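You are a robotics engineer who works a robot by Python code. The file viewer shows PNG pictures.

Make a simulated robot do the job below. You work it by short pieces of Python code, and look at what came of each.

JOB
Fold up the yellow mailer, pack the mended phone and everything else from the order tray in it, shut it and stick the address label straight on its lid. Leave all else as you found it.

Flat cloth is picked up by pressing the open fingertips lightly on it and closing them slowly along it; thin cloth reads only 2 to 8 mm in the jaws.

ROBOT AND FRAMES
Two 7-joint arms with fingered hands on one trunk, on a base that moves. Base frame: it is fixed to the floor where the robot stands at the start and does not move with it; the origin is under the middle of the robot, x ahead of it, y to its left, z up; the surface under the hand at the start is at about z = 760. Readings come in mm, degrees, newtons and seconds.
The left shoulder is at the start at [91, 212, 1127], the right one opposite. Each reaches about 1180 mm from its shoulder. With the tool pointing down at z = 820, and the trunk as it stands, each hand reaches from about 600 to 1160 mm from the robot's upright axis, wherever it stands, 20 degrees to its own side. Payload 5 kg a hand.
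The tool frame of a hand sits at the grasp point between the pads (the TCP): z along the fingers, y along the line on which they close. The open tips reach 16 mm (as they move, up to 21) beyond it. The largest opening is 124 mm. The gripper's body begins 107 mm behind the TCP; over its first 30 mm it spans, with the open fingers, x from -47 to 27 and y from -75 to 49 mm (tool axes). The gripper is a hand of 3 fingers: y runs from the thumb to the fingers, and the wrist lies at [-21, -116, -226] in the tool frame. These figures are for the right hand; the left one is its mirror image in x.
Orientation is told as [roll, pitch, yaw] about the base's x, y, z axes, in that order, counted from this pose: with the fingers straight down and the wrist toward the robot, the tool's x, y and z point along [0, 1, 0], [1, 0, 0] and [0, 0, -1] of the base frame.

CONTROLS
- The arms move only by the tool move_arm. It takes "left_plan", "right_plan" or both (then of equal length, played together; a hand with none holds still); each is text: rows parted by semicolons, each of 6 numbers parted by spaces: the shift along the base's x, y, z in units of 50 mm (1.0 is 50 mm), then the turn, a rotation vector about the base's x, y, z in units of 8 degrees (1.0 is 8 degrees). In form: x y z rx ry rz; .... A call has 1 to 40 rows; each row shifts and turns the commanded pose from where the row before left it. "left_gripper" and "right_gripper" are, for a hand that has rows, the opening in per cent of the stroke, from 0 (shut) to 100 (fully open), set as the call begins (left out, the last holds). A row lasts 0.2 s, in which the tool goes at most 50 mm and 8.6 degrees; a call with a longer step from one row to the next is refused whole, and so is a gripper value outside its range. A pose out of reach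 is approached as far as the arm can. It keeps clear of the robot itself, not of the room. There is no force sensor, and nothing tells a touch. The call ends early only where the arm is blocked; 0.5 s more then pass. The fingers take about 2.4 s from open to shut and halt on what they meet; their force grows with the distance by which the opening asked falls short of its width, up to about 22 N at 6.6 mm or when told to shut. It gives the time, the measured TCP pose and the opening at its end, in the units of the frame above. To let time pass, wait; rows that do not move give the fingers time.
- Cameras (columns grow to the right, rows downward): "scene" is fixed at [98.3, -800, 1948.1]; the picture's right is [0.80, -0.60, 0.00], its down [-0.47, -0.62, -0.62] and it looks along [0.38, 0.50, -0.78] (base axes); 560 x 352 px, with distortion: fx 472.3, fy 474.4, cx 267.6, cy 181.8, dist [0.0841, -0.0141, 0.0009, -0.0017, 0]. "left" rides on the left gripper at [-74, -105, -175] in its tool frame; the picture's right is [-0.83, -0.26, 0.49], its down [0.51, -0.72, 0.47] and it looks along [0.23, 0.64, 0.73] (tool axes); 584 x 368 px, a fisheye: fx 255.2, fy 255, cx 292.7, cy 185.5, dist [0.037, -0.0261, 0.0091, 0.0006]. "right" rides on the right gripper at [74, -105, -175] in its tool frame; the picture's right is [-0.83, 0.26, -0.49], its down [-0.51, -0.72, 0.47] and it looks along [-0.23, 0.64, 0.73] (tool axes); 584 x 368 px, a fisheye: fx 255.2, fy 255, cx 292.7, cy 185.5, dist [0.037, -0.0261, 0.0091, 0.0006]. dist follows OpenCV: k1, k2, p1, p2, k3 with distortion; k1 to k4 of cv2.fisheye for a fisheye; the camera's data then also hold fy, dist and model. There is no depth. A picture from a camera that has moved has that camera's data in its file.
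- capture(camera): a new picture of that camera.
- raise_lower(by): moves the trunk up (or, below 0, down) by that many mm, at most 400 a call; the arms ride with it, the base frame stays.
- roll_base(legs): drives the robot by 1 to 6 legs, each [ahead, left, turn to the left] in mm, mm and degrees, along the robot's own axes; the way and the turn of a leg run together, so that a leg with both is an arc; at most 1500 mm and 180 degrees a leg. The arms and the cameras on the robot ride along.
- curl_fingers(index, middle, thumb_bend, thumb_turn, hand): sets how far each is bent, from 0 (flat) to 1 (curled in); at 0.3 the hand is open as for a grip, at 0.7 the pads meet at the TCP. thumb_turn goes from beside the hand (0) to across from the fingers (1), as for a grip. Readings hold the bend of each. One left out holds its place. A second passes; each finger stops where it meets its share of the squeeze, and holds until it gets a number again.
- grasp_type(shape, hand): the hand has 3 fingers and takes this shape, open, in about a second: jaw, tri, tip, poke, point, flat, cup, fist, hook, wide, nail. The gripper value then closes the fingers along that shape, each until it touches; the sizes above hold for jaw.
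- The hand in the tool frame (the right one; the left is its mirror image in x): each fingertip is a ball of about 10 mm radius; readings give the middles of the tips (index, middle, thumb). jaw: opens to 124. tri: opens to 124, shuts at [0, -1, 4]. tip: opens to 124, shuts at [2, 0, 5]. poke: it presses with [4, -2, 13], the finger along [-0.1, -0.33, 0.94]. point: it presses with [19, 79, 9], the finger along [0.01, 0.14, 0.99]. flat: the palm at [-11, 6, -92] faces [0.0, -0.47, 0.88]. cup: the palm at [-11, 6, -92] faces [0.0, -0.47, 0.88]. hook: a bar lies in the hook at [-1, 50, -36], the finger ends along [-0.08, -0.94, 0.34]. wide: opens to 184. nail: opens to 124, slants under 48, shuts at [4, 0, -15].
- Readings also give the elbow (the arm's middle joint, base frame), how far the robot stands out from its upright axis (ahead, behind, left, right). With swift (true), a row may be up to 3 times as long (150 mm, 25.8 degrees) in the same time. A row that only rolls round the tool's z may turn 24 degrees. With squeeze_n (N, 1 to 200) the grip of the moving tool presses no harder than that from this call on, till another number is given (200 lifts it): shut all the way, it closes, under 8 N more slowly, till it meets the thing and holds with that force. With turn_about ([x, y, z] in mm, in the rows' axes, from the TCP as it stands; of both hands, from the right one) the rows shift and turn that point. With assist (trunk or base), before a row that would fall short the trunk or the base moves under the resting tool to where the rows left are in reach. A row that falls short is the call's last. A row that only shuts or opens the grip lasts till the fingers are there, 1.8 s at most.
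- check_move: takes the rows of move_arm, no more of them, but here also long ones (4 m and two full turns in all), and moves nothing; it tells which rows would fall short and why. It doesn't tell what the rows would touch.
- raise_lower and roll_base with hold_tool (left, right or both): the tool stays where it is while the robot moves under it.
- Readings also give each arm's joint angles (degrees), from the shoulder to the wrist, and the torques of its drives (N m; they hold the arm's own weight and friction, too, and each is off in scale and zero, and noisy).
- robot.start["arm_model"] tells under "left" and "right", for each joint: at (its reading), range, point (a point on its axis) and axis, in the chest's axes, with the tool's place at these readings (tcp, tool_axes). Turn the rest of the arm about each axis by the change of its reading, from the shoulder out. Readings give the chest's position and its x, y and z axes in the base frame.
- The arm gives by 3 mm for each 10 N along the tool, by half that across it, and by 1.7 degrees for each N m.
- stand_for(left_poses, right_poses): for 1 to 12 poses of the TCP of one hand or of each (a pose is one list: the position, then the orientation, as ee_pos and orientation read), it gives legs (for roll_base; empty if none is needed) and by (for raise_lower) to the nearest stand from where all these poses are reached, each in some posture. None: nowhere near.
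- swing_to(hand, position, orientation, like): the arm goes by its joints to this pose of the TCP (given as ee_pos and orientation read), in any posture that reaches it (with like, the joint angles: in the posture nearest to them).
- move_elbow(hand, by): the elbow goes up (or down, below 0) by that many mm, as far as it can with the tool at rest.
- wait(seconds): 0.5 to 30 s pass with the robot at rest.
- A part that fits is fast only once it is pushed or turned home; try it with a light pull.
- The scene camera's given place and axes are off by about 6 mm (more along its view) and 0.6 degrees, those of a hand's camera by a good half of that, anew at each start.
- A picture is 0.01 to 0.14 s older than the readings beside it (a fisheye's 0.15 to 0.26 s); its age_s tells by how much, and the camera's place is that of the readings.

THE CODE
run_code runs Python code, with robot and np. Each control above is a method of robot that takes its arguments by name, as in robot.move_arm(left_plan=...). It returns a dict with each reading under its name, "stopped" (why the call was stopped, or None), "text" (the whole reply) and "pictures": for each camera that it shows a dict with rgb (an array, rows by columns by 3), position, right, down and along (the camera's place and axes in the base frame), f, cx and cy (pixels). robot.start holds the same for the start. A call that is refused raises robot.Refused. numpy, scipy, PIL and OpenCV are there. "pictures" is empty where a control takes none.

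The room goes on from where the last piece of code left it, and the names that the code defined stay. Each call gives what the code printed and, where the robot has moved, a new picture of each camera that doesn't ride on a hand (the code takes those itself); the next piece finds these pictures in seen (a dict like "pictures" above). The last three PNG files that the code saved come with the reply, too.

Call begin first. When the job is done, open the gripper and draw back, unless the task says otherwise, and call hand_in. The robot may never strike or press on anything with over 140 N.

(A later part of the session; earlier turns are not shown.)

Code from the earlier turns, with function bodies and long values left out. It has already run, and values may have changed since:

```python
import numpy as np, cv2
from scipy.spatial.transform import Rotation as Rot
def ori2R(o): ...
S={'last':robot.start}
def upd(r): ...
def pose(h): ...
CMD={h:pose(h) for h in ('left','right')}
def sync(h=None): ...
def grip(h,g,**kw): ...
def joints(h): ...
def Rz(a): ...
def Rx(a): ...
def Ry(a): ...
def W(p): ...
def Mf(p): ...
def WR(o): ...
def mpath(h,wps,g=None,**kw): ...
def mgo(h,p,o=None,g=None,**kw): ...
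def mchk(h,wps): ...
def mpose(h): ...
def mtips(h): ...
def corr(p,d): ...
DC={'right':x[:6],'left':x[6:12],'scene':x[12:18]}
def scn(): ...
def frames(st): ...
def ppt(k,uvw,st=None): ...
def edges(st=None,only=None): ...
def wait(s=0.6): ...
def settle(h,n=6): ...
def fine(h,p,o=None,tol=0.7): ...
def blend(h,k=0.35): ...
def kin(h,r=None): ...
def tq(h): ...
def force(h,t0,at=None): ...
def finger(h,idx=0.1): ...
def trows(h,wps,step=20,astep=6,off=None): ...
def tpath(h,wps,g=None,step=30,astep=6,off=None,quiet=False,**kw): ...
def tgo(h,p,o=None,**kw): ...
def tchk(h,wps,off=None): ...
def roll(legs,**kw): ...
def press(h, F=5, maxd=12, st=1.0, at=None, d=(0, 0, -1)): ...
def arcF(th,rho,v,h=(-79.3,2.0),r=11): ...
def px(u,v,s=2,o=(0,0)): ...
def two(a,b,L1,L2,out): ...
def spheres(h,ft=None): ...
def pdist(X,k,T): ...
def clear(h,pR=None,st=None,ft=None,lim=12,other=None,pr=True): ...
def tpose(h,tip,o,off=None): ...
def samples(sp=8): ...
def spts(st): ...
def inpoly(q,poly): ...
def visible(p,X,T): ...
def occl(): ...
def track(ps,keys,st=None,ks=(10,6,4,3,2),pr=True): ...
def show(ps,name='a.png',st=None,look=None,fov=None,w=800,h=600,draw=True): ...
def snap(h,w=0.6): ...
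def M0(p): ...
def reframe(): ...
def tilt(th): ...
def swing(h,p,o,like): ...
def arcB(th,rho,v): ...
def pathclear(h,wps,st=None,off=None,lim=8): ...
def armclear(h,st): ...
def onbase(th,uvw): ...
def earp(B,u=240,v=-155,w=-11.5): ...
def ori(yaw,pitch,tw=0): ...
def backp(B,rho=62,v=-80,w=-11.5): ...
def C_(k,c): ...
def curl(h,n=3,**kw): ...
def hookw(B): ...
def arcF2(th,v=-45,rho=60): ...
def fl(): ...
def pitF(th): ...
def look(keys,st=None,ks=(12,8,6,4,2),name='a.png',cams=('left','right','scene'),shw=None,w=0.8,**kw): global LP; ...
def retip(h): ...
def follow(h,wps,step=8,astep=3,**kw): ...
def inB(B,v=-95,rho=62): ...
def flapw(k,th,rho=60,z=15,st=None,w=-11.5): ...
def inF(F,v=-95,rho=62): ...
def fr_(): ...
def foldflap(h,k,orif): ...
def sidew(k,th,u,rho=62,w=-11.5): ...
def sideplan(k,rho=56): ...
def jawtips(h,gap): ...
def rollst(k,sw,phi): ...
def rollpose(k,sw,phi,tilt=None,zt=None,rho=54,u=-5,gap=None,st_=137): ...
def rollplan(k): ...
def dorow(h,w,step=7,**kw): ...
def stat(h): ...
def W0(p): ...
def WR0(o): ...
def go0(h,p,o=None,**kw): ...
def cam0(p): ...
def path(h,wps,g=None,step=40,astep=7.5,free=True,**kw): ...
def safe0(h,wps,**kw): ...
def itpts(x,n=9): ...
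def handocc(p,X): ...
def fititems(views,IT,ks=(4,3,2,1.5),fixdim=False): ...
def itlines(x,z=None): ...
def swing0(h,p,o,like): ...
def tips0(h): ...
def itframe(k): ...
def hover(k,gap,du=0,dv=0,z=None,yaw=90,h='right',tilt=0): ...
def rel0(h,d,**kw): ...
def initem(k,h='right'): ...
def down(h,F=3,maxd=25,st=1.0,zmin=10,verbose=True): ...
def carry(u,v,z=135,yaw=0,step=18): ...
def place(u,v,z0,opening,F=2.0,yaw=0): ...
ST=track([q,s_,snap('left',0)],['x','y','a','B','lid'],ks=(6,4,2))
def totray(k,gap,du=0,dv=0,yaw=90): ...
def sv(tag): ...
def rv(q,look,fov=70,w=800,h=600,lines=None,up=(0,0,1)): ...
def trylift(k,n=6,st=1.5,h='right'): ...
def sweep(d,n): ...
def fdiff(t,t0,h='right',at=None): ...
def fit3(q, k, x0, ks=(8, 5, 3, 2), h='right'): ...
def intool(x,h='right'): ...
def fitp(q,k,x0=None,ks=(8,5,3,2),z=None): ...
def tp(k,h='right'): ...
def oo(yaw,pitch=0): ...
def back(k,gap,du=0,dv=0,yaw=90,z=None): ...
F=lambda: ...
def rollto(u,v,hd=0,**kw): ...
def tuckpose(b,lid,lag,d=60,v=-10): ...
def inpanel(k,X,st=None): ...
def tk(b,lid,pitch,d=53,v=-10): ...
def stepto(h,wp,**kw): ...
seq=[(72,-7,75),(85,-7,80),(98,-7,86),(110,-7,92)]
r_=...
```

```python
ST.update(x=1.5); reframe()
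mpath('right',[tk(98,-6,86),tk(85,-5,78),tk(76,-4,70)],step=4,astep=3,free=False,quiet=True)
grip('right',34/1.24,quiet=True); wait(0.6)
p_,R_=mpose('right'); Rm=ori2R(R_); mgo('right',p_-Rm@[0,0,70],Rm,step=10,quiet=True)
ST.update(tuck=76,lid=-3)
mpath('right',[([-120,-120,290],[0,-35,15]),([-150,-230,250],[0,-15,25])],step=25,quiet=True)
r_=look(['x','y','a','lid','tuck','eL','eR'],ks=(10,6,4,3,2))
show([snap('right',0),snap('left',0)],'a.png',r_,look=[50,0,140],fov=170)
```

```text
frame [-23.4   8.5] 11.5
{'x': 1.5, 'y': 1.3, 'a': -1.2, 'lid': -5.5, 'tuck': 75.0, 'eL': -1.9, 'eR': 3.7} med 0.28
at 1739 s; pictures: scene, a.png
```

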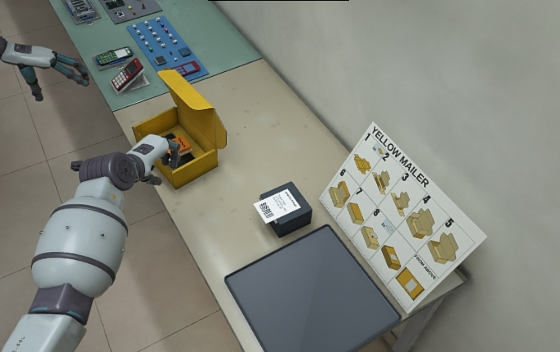

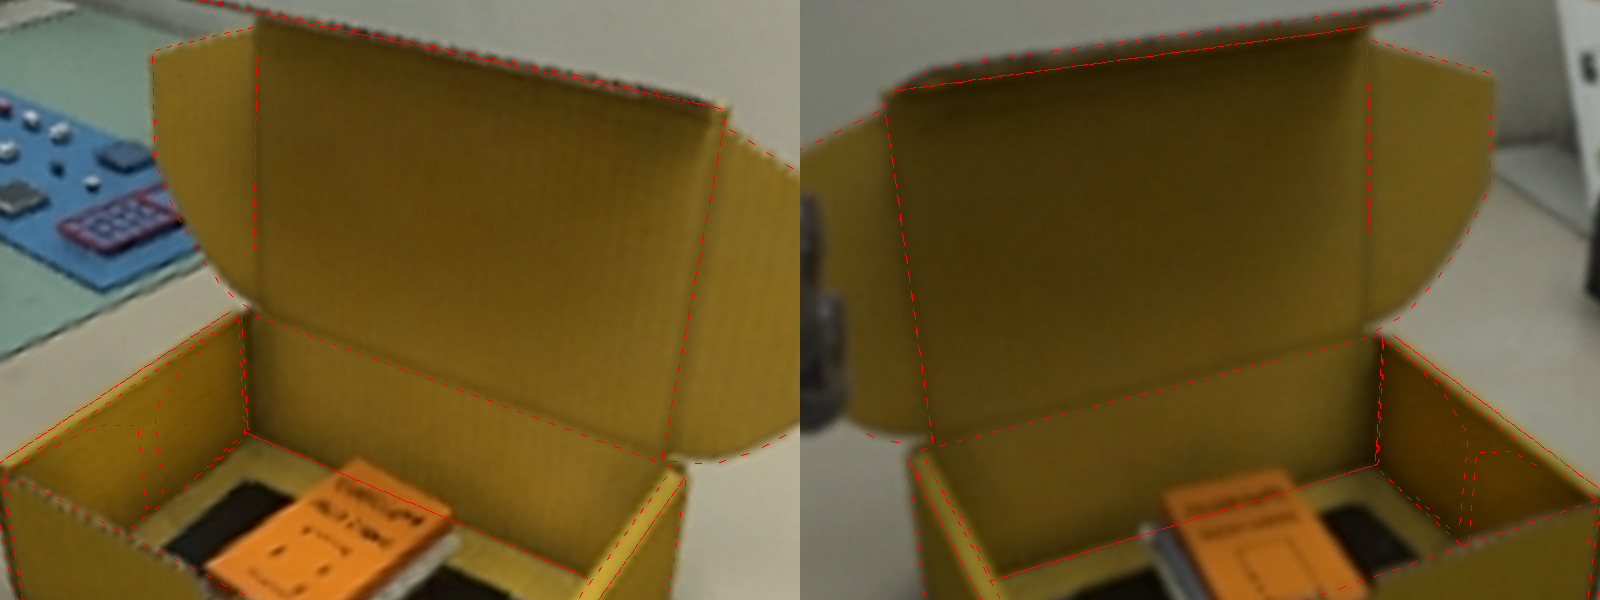

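```python
ST.update({k:r_[k] for k in ('x','y','a','lid','tuck','eL','eR')}); reframe()
SG={'left':1,'right':-1}; EK={'left':'eL','right':'eR'}
def earR(h,psi,tau=10): s=SG[h]; return Rz(s*psi)@Rx(-s*(90-tau))@ori2R([0,0,0])
def earpose(h,e,psi,lid=None,s_=96,r=54,w=-1.3,off=(0,-1.5,4.5),tau=10):
    st=dict(ST); st[EK[h]]=e; st['lid']=ST['lid'] if lid is None else lid
    R=earR(h,psi,tau); P=ppt(EK[h],(157.5+s_,SG[h]*(112+r),w),st); return P-R@np.asarray(off,float),R
def both(wl,wr,step=20,astep=5,gl=None,gr=None,check=False,free=False,**kw):
    # wl, wr: equally long lists of box-frame TCP poses
    cur={h:CMD[h] for h in SG}; rows={h:[] for h in SG}
    for a,b in zip(wl,wr):
        tg={'left':(W(a[0]),WR(a[1])),'right':(W(b[0]),WR(b[1]))}
        dv={h:(tg[h][0]-cur[h][0],Rot.from_matrix(tg[h][1]@cur[h][1].T).as_rotvec(degrees=True)) for h in SG}
        n=max(1,int(np.ceil(max(max(np.linalg.norm(d)/step,np.linalg.norm(r)/astep) for d,r in dv.values()))))
        for h in SG: rows[h]+=[np.r_[dv[h][0]/n/50,dv[h][1]/n/8]]*n
        cur=tg
    P={h+'_plan':'; '.join(' '.join('%.5f'%x for x in r) for r in rows[h]) for h in SG}
    if check:
        t=robot.check_move(**P)['text']; print([l for l in t.split('\n') if 'fingertips' not in l]); return 'short' not in t
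    if gl is not None: kw['left_gripper']=gl
    if gr is not None: kw['right_gripper']=gr
    r=upd(robot.move_arm(**P,**kw))
    for h in SG: CMD[h]=cur[h]
    err={h:(Mf(pose(h)[0])-Mf(CMD[h][0])).round(1).tolist() for h in SG}
    if r['stopped'] or max(np.linalg.norm(e) for e in err.values())>14:
        sync(); raise RuntimeError('short %s %s'%(err,[l for l in r['text'].split('\n') if 'short' in l or 'stop' in l]))
    if free:
        for h in SG: blend(h)
    return err
def pre(h):
    p,R=earpose(h,ST[EK[h]],ST[EK[h]]+8); return [([-60,SG[h]*290,230],earR(h,25,45)),(p-R@[0,0,60],R)]
EP=[(3,10),(10,30),(20,42),(30,52),(40,58),(50,60),(75,60),(100,60)]
WL={h:pre(h)+[earpose(h,e,ps) for e,ps in EP]+[earpose(h,100,60,lid=l) for l in (20,44)] for h in SG}
for h in SG: print([np.round(w[0]).tolist() for w in WL[h]])
both(WL['left'],WL['right'],step=150,astep=25,check=True)
```

```text
frame [-22.2  10.1] 10.3
[[-60, 290, 230], [91.0, 229.0, 185.0], [92.0, 171.0, 175.0], [84.0, 170.0, 176.0], [74.0, 167.0, 177.0], [65.0, 163.0, 178.0], [56.0, 158.0, 179.0], [49.0, 151.0, 180.0], [38.0, 131.0, 181.0], [37.0, 107.0, 182.0], [-3.0, 107.0, 154.0], [-26.0, 107.0, 115.0]]
[[-60, -290, 230], [79.0, -228.0, 186.0], [92.0, -171.0, 175.0], [84.0, -170.0, 176.0], [74.0, -167.0, 177.0], [65.0, -163.0, 178.0], [56.0, -158.0, 179.0], [49.0, -151.0, 180.0], [38.0, -131.0, 181.0], [37.0, -107.0, 182.0], [-3.0, -107.0, 154.0], [-26.0, -107.0, 115.0]]
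['every row is in reach']
at 1739 s; pictures: scene
```

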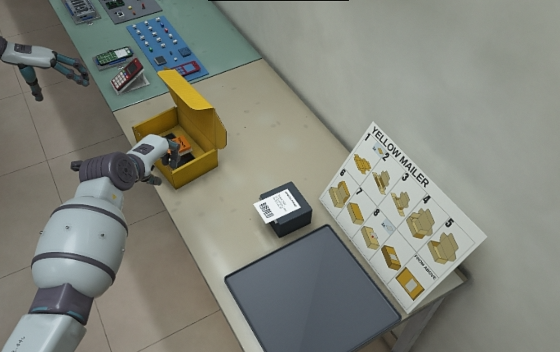

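```python
for h in SG:
    ft=jawtips(h,30); print(h,[clear(h,(W(p),WR(o)),ft=ft,lim=25,pr=False,other=(W(WL['left' if h=='right' else 'right'][i][0]),WR(WL['left' if h=='right' else 'right'][i][1]))) for i,(p,o) in enumerate(WL[h]) if i in (0,1,8,11)])
print(both(WL['left'][:2],WL['right'][:2],step=22,astep=5,gl=26,gr=26,free=True))
r_=look(['x','y','a','lid','tuck','eL','eR'],ks=(8,6,4,3,2))
show([snap('right',0),snap('left',0)],'a.png',r_,look=[70,0,170],fov=230); joints('left'); joints('right')
```

```text
left [{}, {}, {}, {'fL-middle': 21, 'sL-middle': 9, 'tL-middle': 9, 'iL-middle': 11}]
right [{}, {}, {'eR-middle': 25, 'eR-index': 24}, {'fR-middle': 21, 'sR-middle': 9, 'tR-middle': 9, 'iR-middle': 11}]
{'left': [-1.1, -1.1, 0.8], 'right': [0.6, -1.2, -1.4]}
{'x': -0.4, 'y': -0.9, 'a': -0.4, 'lid': -5.3, 'tuck': 73.8, 'eL': -0.2, 'eR': 4.3} med 0.42
left [95.0, 26.7, -30.9, 42.2, 114.0, -51.0, 8.9] elbow [-2.7, 602.6, 944.9]
right [94.8, 38.4, -52.5, 58.9, 130.0, -29.6, 14.2] elbow [-12.4, -298.0, 954.6]
at 1745 s; pictures: scene, a.png
```

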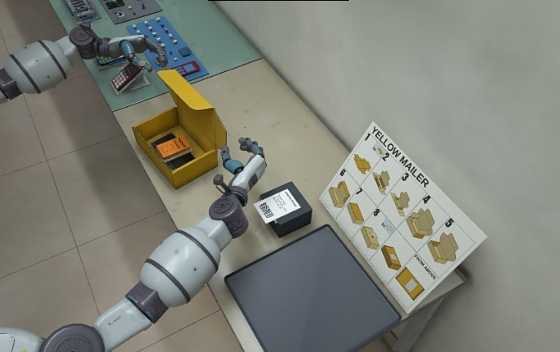

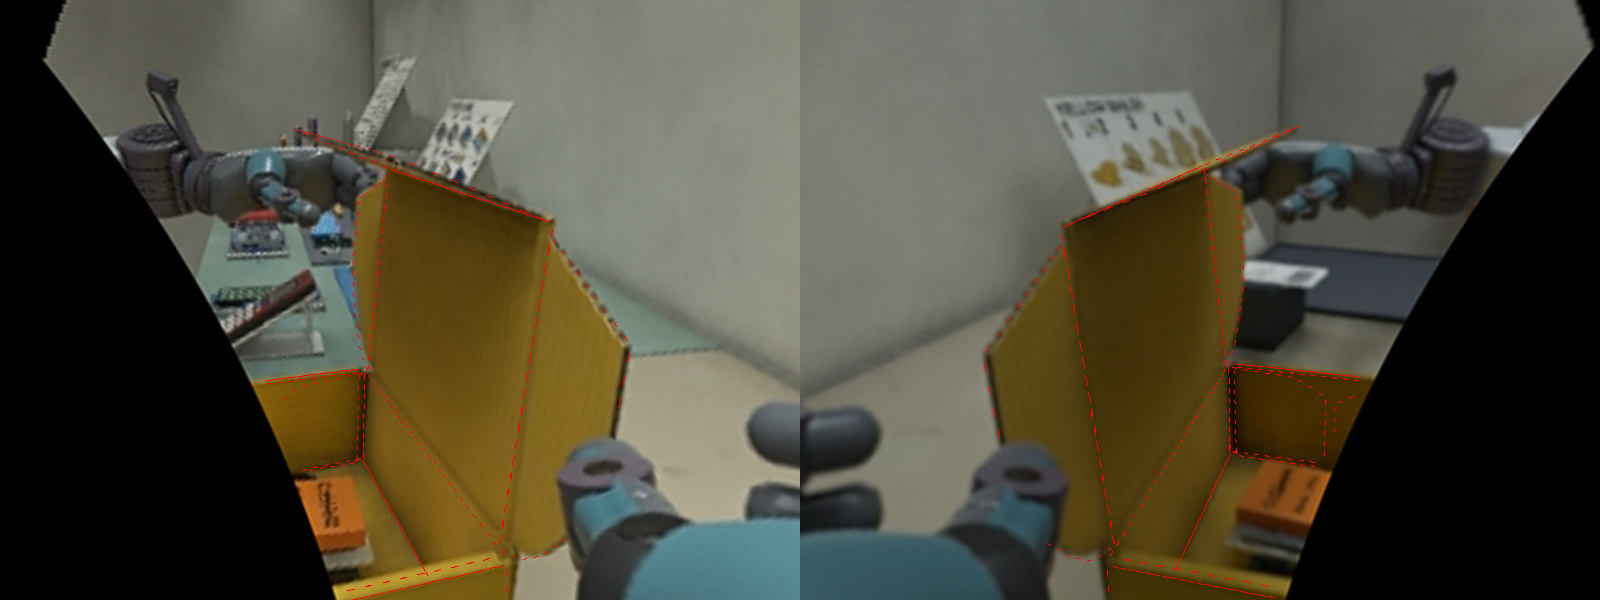

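```python
ST.update({k:r_[k] for k in ('x','y','a','lid','tuck','eL','eR')}); reframe()
def ep(e,ps,**kw): return [earpose('left',e,ps,**kw)],[earpose('right',e,ps,**kw)]
print(both([earpose('left',ST['eL'],8)],[earpose('right',ST['eR'],12)],step=10,free=True))
upd(robot.move_arm(left_plan='0 0 0 0 0 0',right_plan='0 0 0 0 0 0',left_gripper=0,right_gripper=0,squeeze_n=22)); wait(1.0)
for h in SG: print(h,S['last'][h+'_finger_gap'],inpanel(EK[h],mtips(h)).tolist())
r_=dict(ST)
for e,ps in [(10,30),(20,42),(30,52),(40,58),(50,60)]:
    err=both(*ep(e,ps),step=3,astep=2.5)
    r_=track([snap('right',0.5),snap('left',0)],['x','y','a','lid','eL','eR'],dict(r_,eL=e,eR=e),ks=(10,6,4,2)); print(e,err)
    if abs(r_['x'])>12 or abs(r_['y'])>12: break
show([snap('right',0),snap('left',0)],'a.png',r_,look=[70,0,170],fov=230)
```

```text
frame [-22.4   9.1] 9.8
{'left': [-0.9, 0.7, 1.2], 'right': [2.9, -1.5, 1.1]}
left 0.2 [[264.0, 166.6, -10.5], [240.0, 171.1, -12.7], [253.9, 167.1, 6.2]]
right 0.0 [[264.7, -165.5, -12.6], [240.5, -170.6, -13.5], [254.7, -166.1, 4.8]]
{'x': 2.2, 'y': 0.2, 'a': 1.2, 'lid': -4.8, 'eL': 3.4, 'eR': 15.1} med 0.37
10 {'left': [-1.2, -1.6, 1.0], 'right': [-1.3, 2.2, 0.6]}
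{'x': 3.1, 'y': -0.5, 'a': 0.7, 'lid': -4.7, 'eL': 15.2, 'eR': 25.5} med 0.32
20 {'left': [-0.1, -2.1, 1.4], 'right': [-0.2, 2.2, -0.2]}
{'x': 5.5, 'y': -1.5, 'a': 1.5, 'lid': -2.5, 'eL': 15.6, 'eR': 23.4} med 0.38
30 {'left': [3.8, 0.5, -0.7], 'right': [7.5, -3.1, -1.4]}
Traceback (most recent call last):
  File "code187", line 9, in <module>
    err=both(*ep(e,ps),step=3,astep=2.5)
  File "code185", line 26, in both
    sync(); raise RuntimeError('short %s %s'%(err,[l for l in r['text'].split('\n') if 'short' in l or 'stop' in l]))
            ^^^^^^^^^^^^^^^^^^^^^^^^^^^^^^^^^^^^^^^^^^^^^^^^^^^^^^^^^^^^^^^^^^^^^^^^^^^^^^^^^^^^^^^^^^^^^^^^^^^^^^^^^
RuntimeError: short {'left': [8.2, 4.1, -1.1], 'right': [12.2, -7.3, -3.2]} ['right hand out of reach, approached as far as the arm can: row 2 (row 2: joint 3, 5 at its end (1 is at the shoulder); short by 3.0 mm and 3.0 degrees)']
at 1757 s; pictures: scene
```

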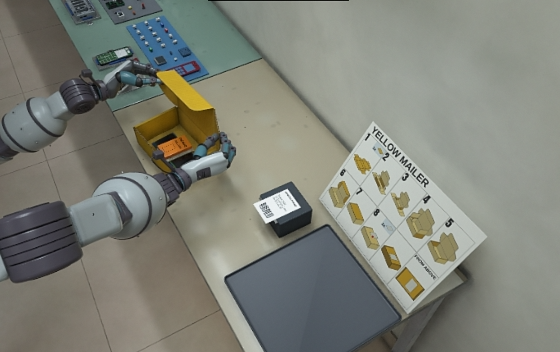

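```python
joints('left'); joints('right'); print(mpose('left'),mpose('right'))
am=robot.start['arm_model']['right']; print(am if not isinstance(am,dict) else {k:(v if k!='joints' else [(j['range']) for j in v]) for k,v in am.items()})
r_=track([snap('right',0.5),snap('left',0)],['x','y','a','lid','eL','eR'],dict(r_),ks=(10,6,4,2))
show([snap('right',0),snap('left',0)],'a.png',r_,look=[70,0,170],fov=230)
```

```text
left [72.3, 18.1, -20.3, 85.9, 3.4, -37.4, 107.5] elbow [-89.8, 540.4, 789.0]
right [143.0, 28.2, -146.6, 85.9, 163.9, 45.3, 52.0] elbow [45.2, -227.2, 1239.4]
(array([ 64.3, 161.9, 178.2]), array([-80. ,  -0.2,  49.9])) (array([  68.3, -165.2,  176.1]), array([ 80.8,  -0.2, -44.3]))
{'at': [68.41, 44.46, 2.08, 116.9, 47.36, -107.65, 17.97], 'range': [[-66.0, 170.0], [-23.0, 147.0], [-147.0, 147.0], [2.0, 144.0], [-164.0, 164.0], [-115.0, 115.0], [-172.0, 172.0]], 'point': [[20.0, -128.0, 0.0], [20.0, -211.7, 0.0], [115.2, -312.3, -37.7], [349.8, -547.8, -91.9], [377.6, -529.1, 50.0], [379.6, -440.9, 337.0], [431.6, -440.9, 319.2]], 'axis': [[0.0, -1.0, 0.0], [-0.368, 0.0, -0.9298], [0.6636, -0.7005, -0.2626], [-0.6642, -0.7132, 0.2239], [0.0067, 0.2938, 0.9558], [0.0999, -0.9513, 0.2917], [0.9461, 0.0001, -0.3238]], 'slides': [False, False, False, False, False, False, False], 'tcp': [601.9, -419.5, 215.2], 'tool_axes': [[0.0, 1.0, 0.0001], [0.828, 0.0, 0.5607], [0.5607, 0.0001, -0.828]]}
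{'x': 5.4, 'y': -0.5, 'a': 0.1, 'lid': -2.5, 'eL': 23.3, 'eR': 24.4} med 0.27
at 1757 s; pictures: scene, a.png
```

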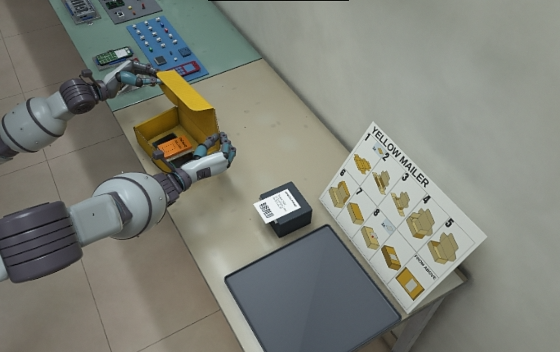

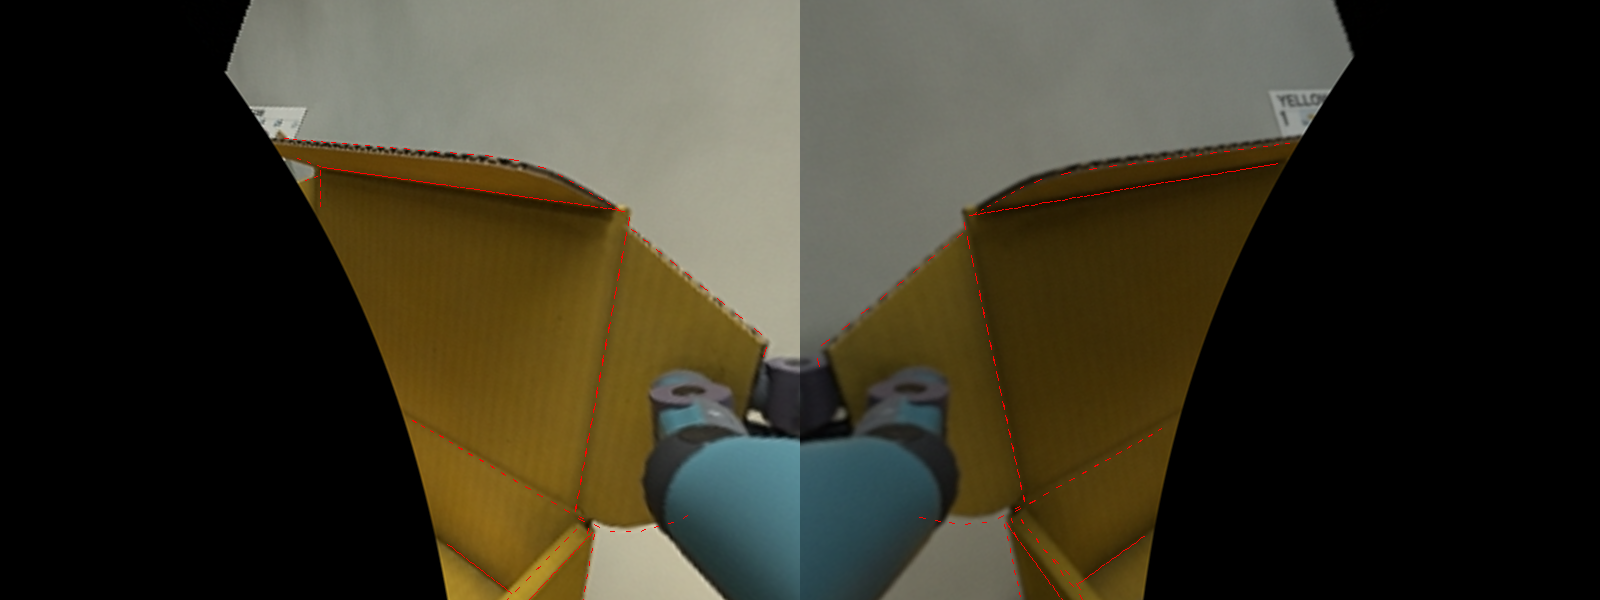

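```python
for i in range(3):
    r=upd(robot.move_elbow(hand='right',by=-160)); joints('right'); print(mpose('right'),r['stopped'],[l for l in r['text'].split('\n') if 'elbow' in l][:1])
sync()
```

```text
right [133.4, 37.0, -127.7, 86.0, 164.1, 41.8, 33.9] elbow [28.7, -284.7, 1169.9]
(array([  67.7, -164.7,  175.7]), array([ 80.9,  -0.3, -44.3])) None ['left_elbow: [-89.8, 540.4, 789.0]']
right [133.3, 37.0, -127.6, 86.0, 164.0, 41.8, 34.1] elbow [27.2, -286.0, 1171.9]
(array([  67.9, -165.2,  175.3]), array([ 80.9,  -0.2, -44.4])) None ['left_elbow: [-89.8, 540.4, 789.0]']
right [133.3, 37.0, -127.6, 86.0, 164.0, 41.8, 34.1] elbow [27.2, -286.0, 1171.9]
(array([  68.1, -165.2,  175.3]), array([ 80.9,  -0.2, -44.4])) None ['left_elbow: [-89.8, 540.4, 789.0]']
at 1760 s; pictures: scene
```

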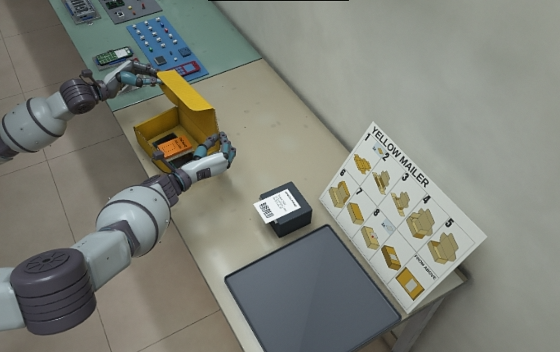

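```python
grip('right',26,quiet=True); wait(0.6)
p_,o_=mpose('right'); Rm=ori2R(o_)
wps=[(p_+np.array([-18,-48,8]),earR('right',32)),([-20,-300,260],earR('right',20,30)),([-170,-420,380],earR('right',20,35))]
print(mchk('right',wps)[:200])
mpath('right',wps[:1],step=10,quiet=True); mpath('right',wps[1:],step=25,quiet=True); joints('right'); print(mpose('right'))
```

```text
every row is in reach
right fingertips at the last pose, as now bent (base frame): [[353.0, -214.0, 1145.0], [348.0, -226.0, 1125.0], [301.0, -202.0, 1139.0]]
every row is in reach
right fingertips at the last pose, as now bent (base frame): [[353.0, -214.0, 1145.0], [348.0, -226.0, 1125.0], [301.0, -202.0, 1139.0]]
right [153.4, 81.1, -108.4, 102.5, 103.4, -36.9, 59.9] elbow [-265.9, -497.1, 1171.3]
(array([-169.4, -419.7,  380.8]), array([ 55.3,   0. , -20.2]))
at 1768 s; pictures: scene
```

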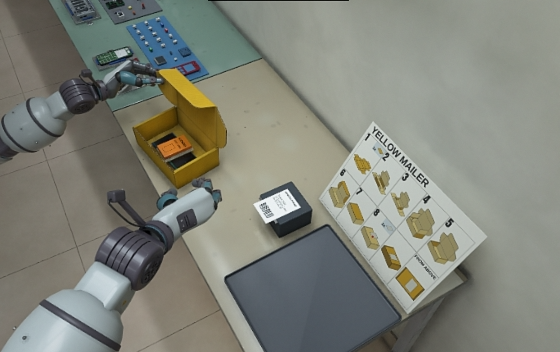

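```python
mpath('right',[([-120,-340,280],earR('right',35,25))],step=25,quiet=True); joints('right')
r=upd(robot.move_elbow(hand='right',by=-380)); joints('right'); sync('right'); print(mpose('right'))
r_=look(['x','y','a','lid','eL','eR'],st=dict(r_,eR=18),ks=(10,6,4,2))
```

```text
right [134.3, 75.9, -103.3, 112.0, 38.6, -26.7, 131.3] elbow [-215.7, -484.3, 1146.4]
right [63.2, 31.1, 6.9, 111.8, 43.0, -70.8, 71.0] elbow [-142.3, -276.3, 789.5]
(array([-120.1, -342.7,  281.4]), array([ 65. ,  -0.2, -35.1]))
{'x': 2.3, 'y': 0.8, 'a': 1.3, 'lid': -7.3, 'eL': 29.0, 'eR': 11.8} med 0.34
at 1775 s; pictures: scene
```

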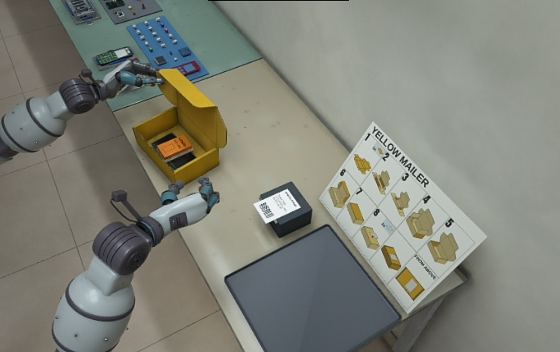

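```python
ST.update({k:r_[k] for k in ('x','y','a','lid','eL','eR')}); reframe()
p_,R_=earpose('right',12,27)
wps=[(p_+[-15,-55,12],R_),(p_,R_)]
print(mchk('right',wps)[:60]); mpath('right',wps[:1],step=22,quiet=True); joints('right')
r_=look(['x','y','a','lid','eL','eR'],ks=(6,4,2)); ST.update({k:r_[k] for k in ('x','y','a','lid','eL','eR')}); reframe()
mpath('right',[earpose('right',ST['eR'],27)],step=10,quiet=True); joints('right'); print(inpanel('eR',mtips('right')).tolist())
grip('right',0,quiet=True,squeeze_n=22); wait(1.0)
mpath('right',[earpose('right',22,42),earpose('right',28,50)],step=3,astep=2.5,free=False,quiet=True); joints('right'); joints('left')
r_=track([snap('right',0.5),snap('left',0)],['x','y','a','lid','eL','eR'],dict(ST,eR=28),ks=(10,6,4,2))
for h in SG: print(h,S['last'][h+'_finger_gap'],inpanel(EK[h],mtips(h),r_).tolist())
```

```text
frame [-20.3  10.3] 11.1
every row is in reach
right fingertips at the last pose, as now bent (base frame): [[611.0, 39.0, 943.0], [610.0, 35.0, 919.0], [562.0, 58.0, 935.0]]
every row is in reach
right fingertips at the last pose, as 
right [75.4, 16.1, -2.3, 73.8, 58.5, -43.1, 45.1] elbow [-44.1, -152.8, 807.8]
{'x': 0.4, 'y': -1.3, 'a': 0.4, 'lid': -7.4, 'eL': 27.9, 'eR': 13.4} med 0.34
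frame [-19.6   9.1] 11.5
right [76.4, 12.2, -4.2, 72.0, 54.0, -40.4, 46.7] elbow [-33.8, -119.1, 808.2]
[[265.9, -169.8, -24.5], [242.8, -173.8, -28.2], [250.8, -160.3, 25.2]]
right [70.0, 7.6, -7.9, 85.2, 4.1, -38.4, 91.5] elbow [-66.2, -82.0, 765.4]
left [72.1, 18.0, -20.2, 85.9, 3.4, -37.2, 107.4] elbow [-87.6, 534.5, 785.4]
{'x': 4.4, 'y': 0.8, 'a': -2.1, 'lid': -4.3, 'eL': 29.8, 'eR': 28.2} med 0.42
left 0.2 [[263.0, 171.8, -4.2], [238.6, 174.1, -5.0], [251.9, 166.4, 13.2]]
right 0.0 [[260.3, -161.1, -13.1], [240.4, -164.8, -15.6], [253.8, -158.6, 3.3]]
at 1786 s; pictures: scene
```

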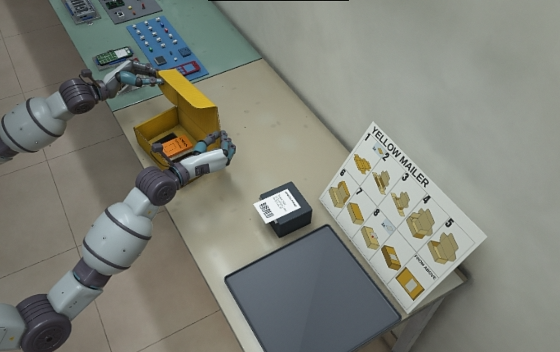

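```python
r_=look(['x','y','a','lid','eL','eR'],st=dict(r_,a=-0.5,x=3),ks=(6,4,3,2))
for h in SG: print(h,inpanel(EK[h],mtips(h),r_).tolist())
show([snap('right',0),snap('left',0),scn()],'a.png',r_,look=[40,0,130],fov=260,w=600,h=520)
```

```text
{'x': 2.1, 'y': -0.4, 'a': 0.0, 'lid': -5.9, 'eL': 28.4, 'eR': 30.6} med 0.3
left [[262.5, 167.1, -6.9], [239.2, 170.2, -8.4], [252.1, 162.8, 10.3]]
right [[258.0, -166.3, -9.5], [239.3, -167.1, -12.9], [252.9, -162.6, 6.2]]
at 1787 s; pictures: scene, a.png
```

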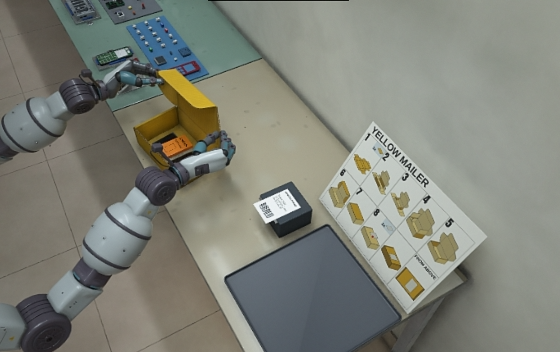

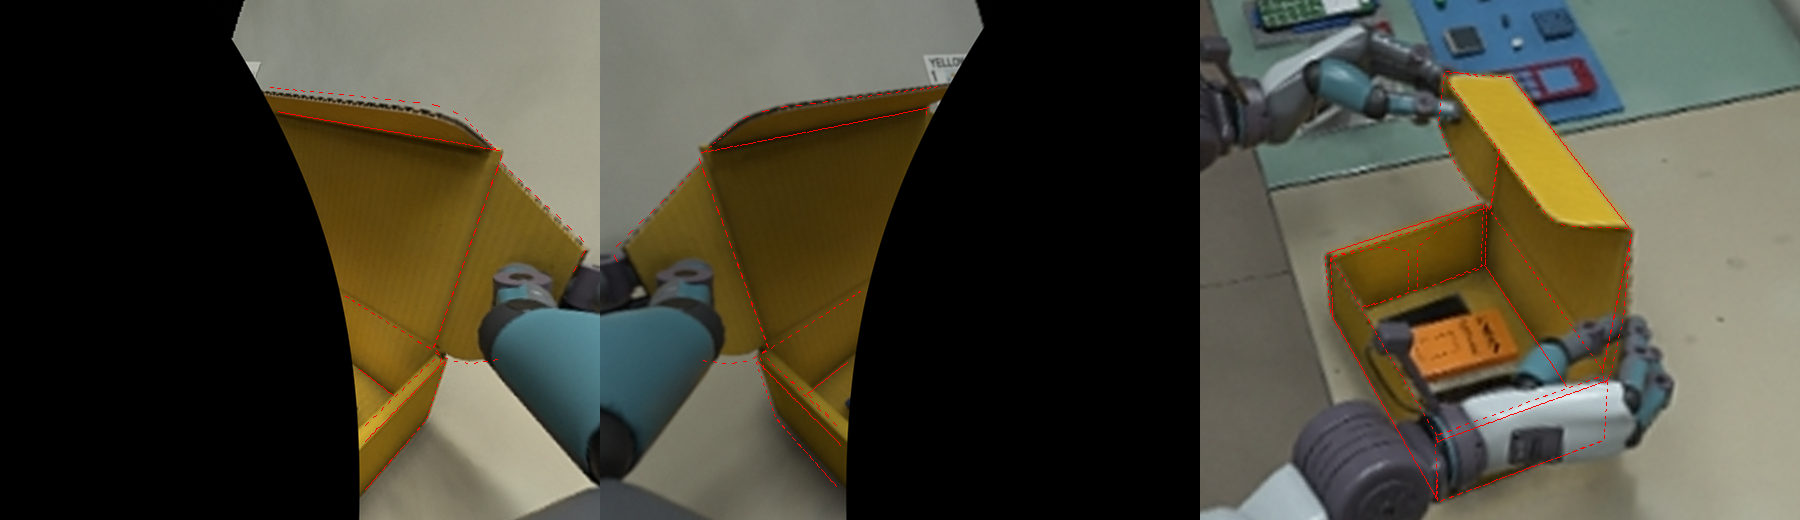

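```python
ST.update({k:r_[k] for k in ('x','y','a','lid','eL','eR')}); ST['lid']=-4.5; reframe(); r_=dict(ST)
def trk(keys,ks=(8,6,4,2),**u):
    global r_
    r_=look(keys,st=dict(r_,**u),ks=ks); return r_
seq=[(38,57,22),(48,62,22),(60,65,22),(70,67,8),(80,68,5)]
ok=both([ep(e,ps,r=53)[0][0] for e,ps,_ in seq],[ep(e,ps,r=53)[1][0] for e,ps,_ in seq],step=60,astep=15,check=True)
if ok:
  for e,ps,sq in seq:
    err=both(*ep(e,ps,r=53),step=3,astep=2.5,squeeze_n=sq)
    trk(['x','y','a','lid','eL','eR'],eL=e,eR=e); print(e,err,S['last']['left_finger_gap'],S['last']['right_finger_gap'])
    if abs(r_['x'])>12 or abs(r_['y'])>12: break
joints('left'); joints('right')
for h in SG: print(h,inpanel(EK[h],mtips(h),r_).tolist())
show([snap('right',0),snap('left',0),scn()],'a.png',r_,look=[40,0,130],fov=260,w=600,h=520)
```

```text
frame [-17.4   9.1] 11.5
['every row is in reach']
{'x': 2.1, 'y': 0.5, 'a': 0.5, 'lid': -4.2, 'eL': 35.1, 'eR': 37.7} med 0.33
38 {'left': [0.4, -0.3, 1.1], 'right': [0.9, -0.7, 0.6]} 0.2 0.0
{'x': 2.4, 'y': 1.3, 'a': -0.3, 'lid': -4.5, 'eL': 47.6, 'eR': 47.9} med 0.31
48 {'left': [0.9, -0.6, 1.0], 'right': [0.7, -0.2, -0.3]} 0.2 0.0
{'x': 3.3, 'y': 1.0, 'a': -0.7, 'lid': -4.3, 'eL': 57.8, 'eR': 59.8} med 0.32
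60 {'left': [1.3, 0.1, 1.5], 'right': [-0.6, -0.1, -0.6]} 0.2 0.0
{'x': 1.1, 'y': 1.0, 'a': -0.9, 'lid': -4.3, 'eL': 70.4, 'eR': 74.8} med 0.33
70 {'left': [1.4, 0.6, -0.9], 'right': [-1.0, -1.0, -1.0]} 0.1 0.0
{'x': -0.2, 'y': 1.8, 'a': -0.7, 'lid': -5.8, 'eL': 78.1, 'eR': 83.7} med 0.45
80 {'left': [2.3, 1.7, 1.1], 'right': [1.0, 0.3, 0.7]} 0.7 0.0
left [72.0, 12.6, -28.1, 90.9, -29.1, -58.5, 133.7] elbow [-80.3, 486.7, 775.8]
right [71.2, 11.2, -26.3, 90.9, -29.2, -57.3, 131.8] elbow [-65.9, -103.7, 771.7]
left [[262.3, 163.8, -9.9], [237.8, 166.2, -10.5], [252.4, 167.9, 9.6]]
right [[261.7, -161.7, -11.9], [238.0, -162.3, -14.8], [253.0, -168.9, 5.9]]
at 1798 s; pictures: scene, a.png
```

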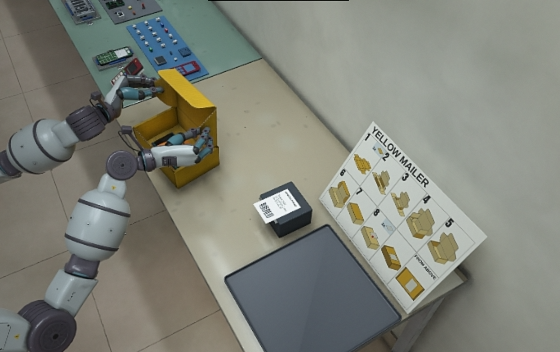

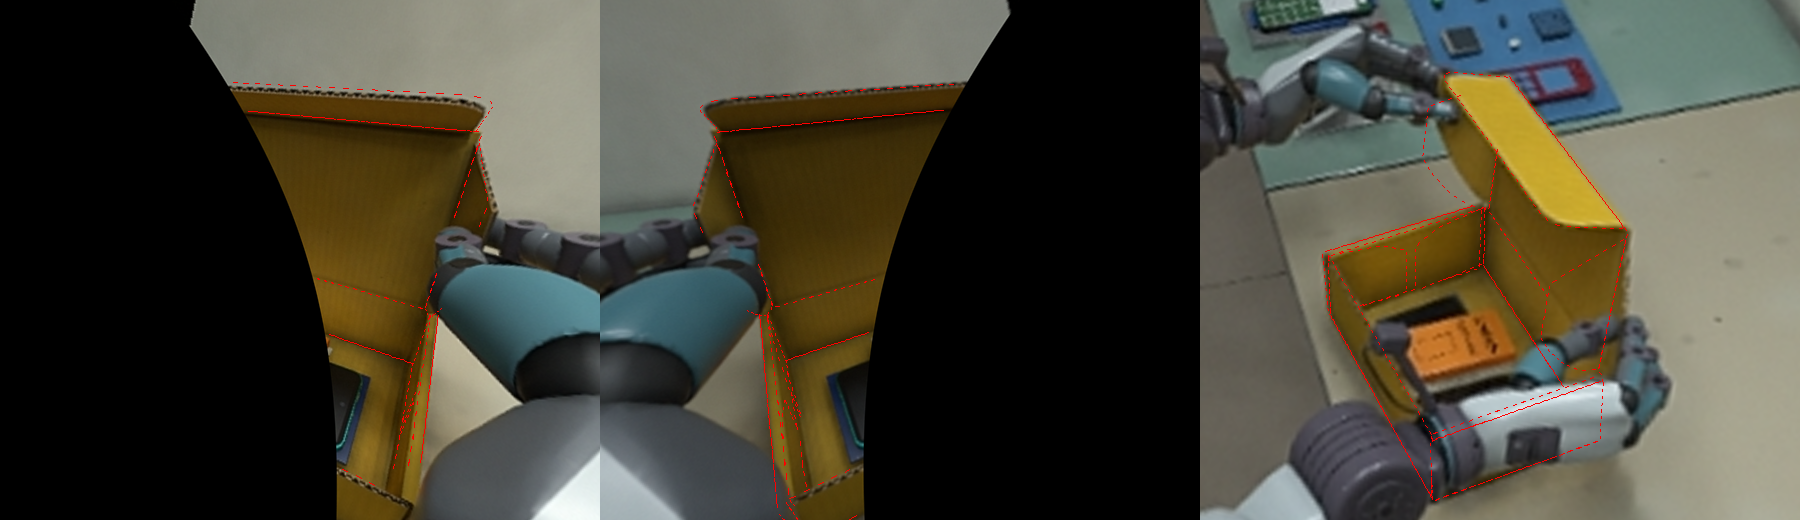

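```python
ST.update(x=0.5,y=1.2,a=-0.6); ST['lid']=-4.5; reframe(); r_=dict(ST,eL=80,eR=82)
def ep2(e,ps,lid=None,r=50,s_=92,tau=10):
    out=[]
    for h in ('left','right'):
        ft=np.array(S['last'][h+'_fingertips']); out.append([earpose(h,e,ps,lid=lid,s_=s_,r=r,w=-11.5,off=ft[:2].mean(0),tau=tau)])
    return out
for e,ps in [(90,68),(99,68)]:
    err=both(*ep2(e,ps),step=3,astep=2.5,squeeze_n=5)
    trk(['x','y','a','lid','eL','eR'],eL=e,eR=e); print(e,err,S['last']['left_finger_gap'],S['last']['right_finger_gap'])
for h in SG: print(h,inpanel(EK[h],mtips(h),r_).tolist(),mtips(h).tolist())
def sc(): return corr(dict(robot.capture(camera='scene')['pictures']['scene'],cam='scene'),DC['scene'])
show([snap('right',0),snap('left',0),sc()],'a.png',r_,look=[40,0,130],fov=260,w=600,h=520)
```

```text
frame [-17.2  10.4] 10.9
{'x': -0.3, 'y': 1.0, 'a': -0.6, 'lid': -5.4, 'eL': 87.1, 'eR': 90.3} med 0.4
90 {'left': [-0.9, 1.6, 0.8], 'right': [0.2, -0.7, 0.0]} 0.7 0.0
{'x': -1.5, 'y': 1.0, 'a': -1.1, 'lid': -5.6, 'eL': 96.9, 'eR': 97.4} med 0.44
99 {'left': [1.4, 2.6, -0.2], 'right': [0.2, -2.5, 0.0]} 0.8 0.0
left [[261.7, 161.3, -12.7], [236.9, 165.3, -13.6], [252.0, 173.3, 5.4]] [[44.7, 118.8, 188.7], [37.6, 119.4, 164.6], [33.4, 99.6, 180.3]]
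right [[260.9, -158.2, -12.2], [237.1, -159.7, -13.9], [252.2, -171.1, 5.6]] [[43.0, -118.1, 187.6], [38.4, -119.5, 164.2], [31.9, -98.5, 180.2]]
at 1801 s; pictures: scene, a.png
```

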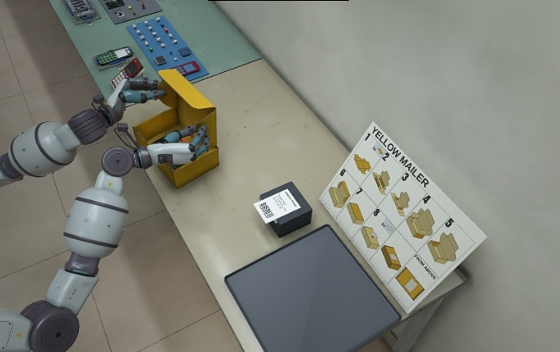

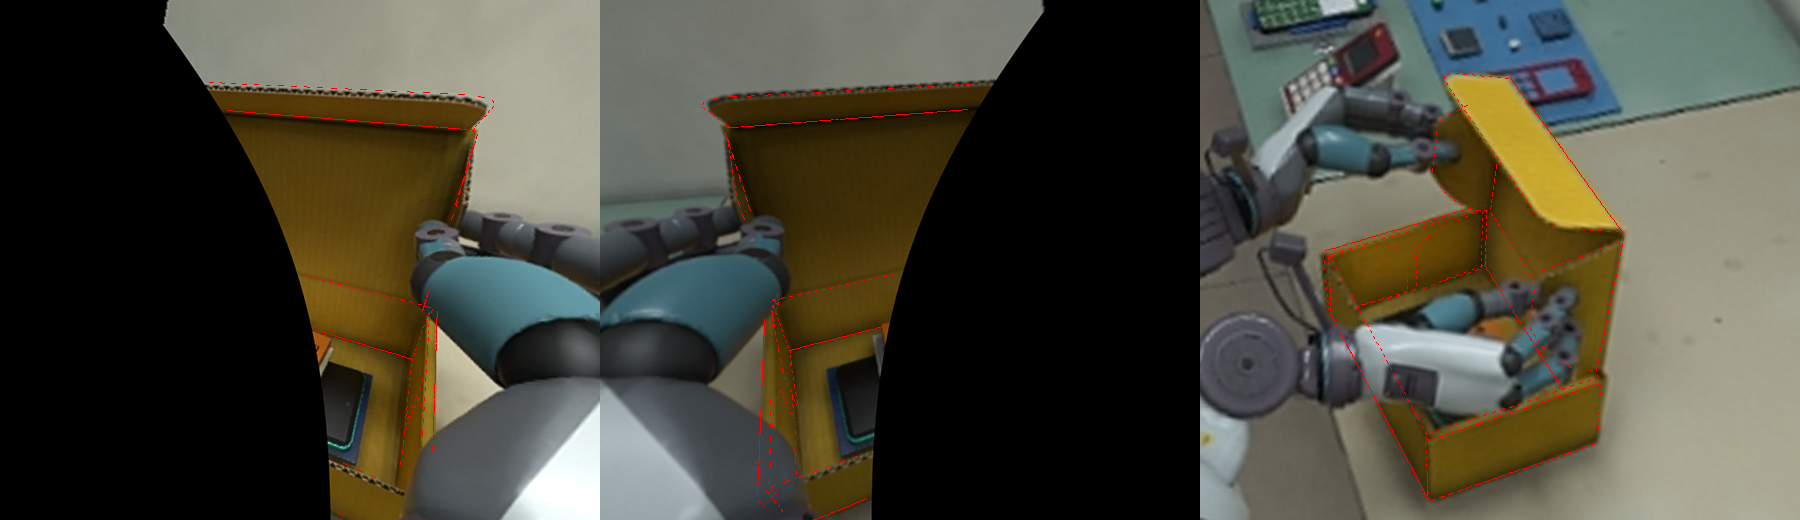

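```python
ST.update(x=-1.0,y=0.8,a=-0.8,lid=-5.5); reframe(); r_=dict(ST,eL=97,eR=97)
seq=[5,15,25,35,44]
ok=both([ep2(99,68,lid=l)[0][0] for l in seq],[ep2(99,68,lid=l)[1][0] for l in seq],step=60,astep=15,check=True)
if ok:
  for l in seq:
    err=both(*ep2(99,68,lid=l,r=49,s_=93),step=4,astep=2.5)
    trk(['x','y','a','lid','eL','eR','tuck'],lid=l,ks=(10,6,4,2)); print(l,err,S['last']['left_finger_gap'],S['last']['right_finger_gap'])
    if abs(r_['x'])>12 or abs(r_['y'])>8 or abs(r_['lid']-l)>8: break
for h in SG: print(h,inpanel(EK[h],mtips(h),r_).tolist(),mtips(h).tolist())
show([snap('right',0),snap('left',0),sc()],'a.png',r_,look=[10,0,110],fov=260,w=600,h=520)
```

```text
frame [-18.3  11. ] 10.1
['every row is in reach']
{'x': -2.0, 'y': -0.3, 'a': -0.7, 'lid': 2.3, 'eL': 93.9, 'eR': 99.7, 'tuck': 74.4} med 0.3
5 {'left': [0.0, 2.1, 0.7], 'right': [-0.7, -1.7, 2.1]} 0.8 0.0
{'x': -1.6, 'y': 0.6, 'a': -0.6, 'lid': 11.3, 'eL': 95.4, 'eR': 98.5, 'tuck': 74.7} med 0.28
15 {'left': [-0.3, 1.3, 3.1], 'right': [0.5, -0.9, 2.4]} 0.9 0.0
{'x': -1.5, 'y': 0.9, 'a': -0.3, 'lid': 28.0, 'eL': 97.3, 'eR': 100.5, 'tuck': 68.1} med 0.23
25 {'left': [-1.4, 0.8, 2.4], 'right': [-0.8, -0.1, 2.2]} 0.9 0.8
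{'x': -3.1, 'y': 3.3, 'a': 0.2, 'lid': 27.6, 'eL': 99.0, 'eR': 92.7, 'tuck': 84.6} med 0.42
35 {'left': [-0.2, 0.7, 3.8], 'right': [-0.3, -0.7, 2.1]} 0.9 0.8
{'x': -1.3, 'y': 2.8, 'a': -0.5, 'lid': 39.6, 'eL': 81.9, 'eR': 91.8, 'tuck': 95.6} med 0.33
44 {'left': [0.2, 1.7, 2.7], 'right': [-2.5, -1.0, 2.0]} 0.9 0.0
left [[256.6, 158.3, 3.8], [239.6, 175.7, 6.7], [256.5, 167.8, 26.2]] [[-16.8, 117.7, 128.5], [-20.2, 117.3, 104.2], [-26.8, 97.0, 120.6]]
right [[256.5, -158.3, -7.4], [240.3, -177.2, -10.1], [257.1, -174.1, 11.5]] [[-18.7, -115.0, 128.3], [-23.7, -117.0, 103.9], [-30.9, -95.5, 119.4]]
at 1812 s; pictures: scene, a.png
```

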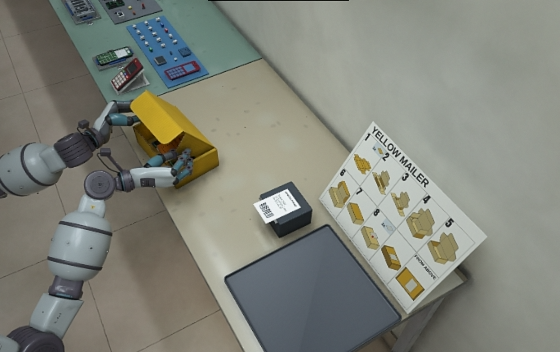

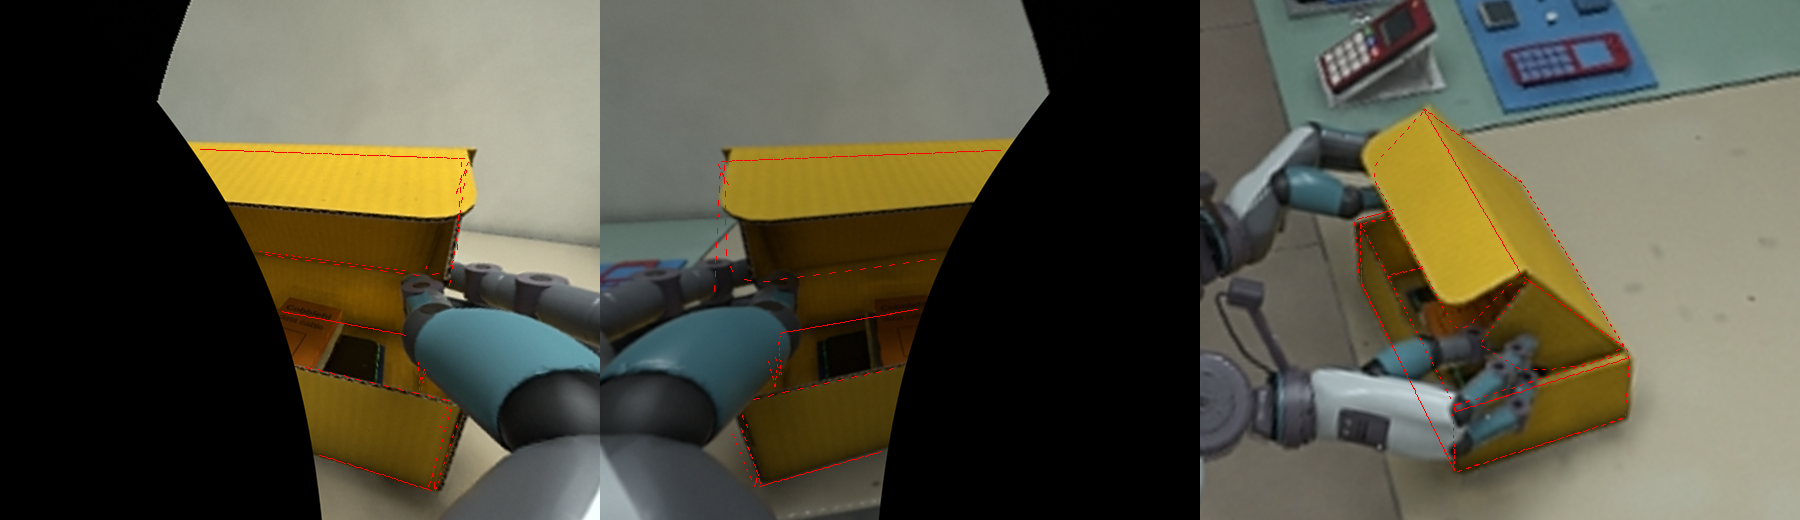

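```python
trk(['x','y','a','lid'],lid=37,tuck=75,eL=98,eR=98,y=0.5,ks=(8,6,4,2))
err=both(*ep2(98,68,lid=51,r=48,s_=94),step=3,astep=2.5); print(err)
trk(['x','y','a','lid'],lid=r_['lid']+6,ks=(8,6,4,2))
for h in SG: print(h,inpanel(EK[h],mtips(h),r_).tolist(),mtips(h).tolist()); clear(h,pose(h),st=r_)
show([snap('right',0),snap('left',0),sc()],'a.png',r_,look=[10,0,110],fov=230,w=600,h=520)
```

```text
{'x': -2.2, 'y': -0.2, 'a': -0.3, 'lid': 35.8} med 0.43
{'left': [0.5, 1.9, 3.6], 'right': [-0.3, -1.4, 2.9]}
{'x': -1.7, 'y': -0.1, 'a': -0.3, 'lid': 41.9} med 0.45
left [[252.5, 161.4, -14.0], [236.2, 179.6, -16.1], [252.9, 176.9, 4.8]] [[-20.1, 119.0, 118.4], [-23.5, 118.5, 94.1], [-30.2, 98.2, 110.5]]
{'fL-middle': 12, 'eL-index': 3, 'eL-middle': 5, 'eL-thumb': -9, 'sL-middle': 5, 'tL-middle': 4, 'iL-middle': 4}
right [[250.5, -161.7, -12.2], [235.5, -180.2, -16.7], [252.2, -178.7, 5.0]] [[-20.2, -117.2, 116.9], [-24.9, -119.1, 93.2], [-32.2, -97.7, 108.8]]
{'fR-middle': 11, 'eR-index': 1, 'eR-middle': 6, 'eR-thumb': -7, 'sR-middle': 4, 'tR-middle': 3, 'iR-middle': 3}
at 1815 s; pictures: scene, a.png
```

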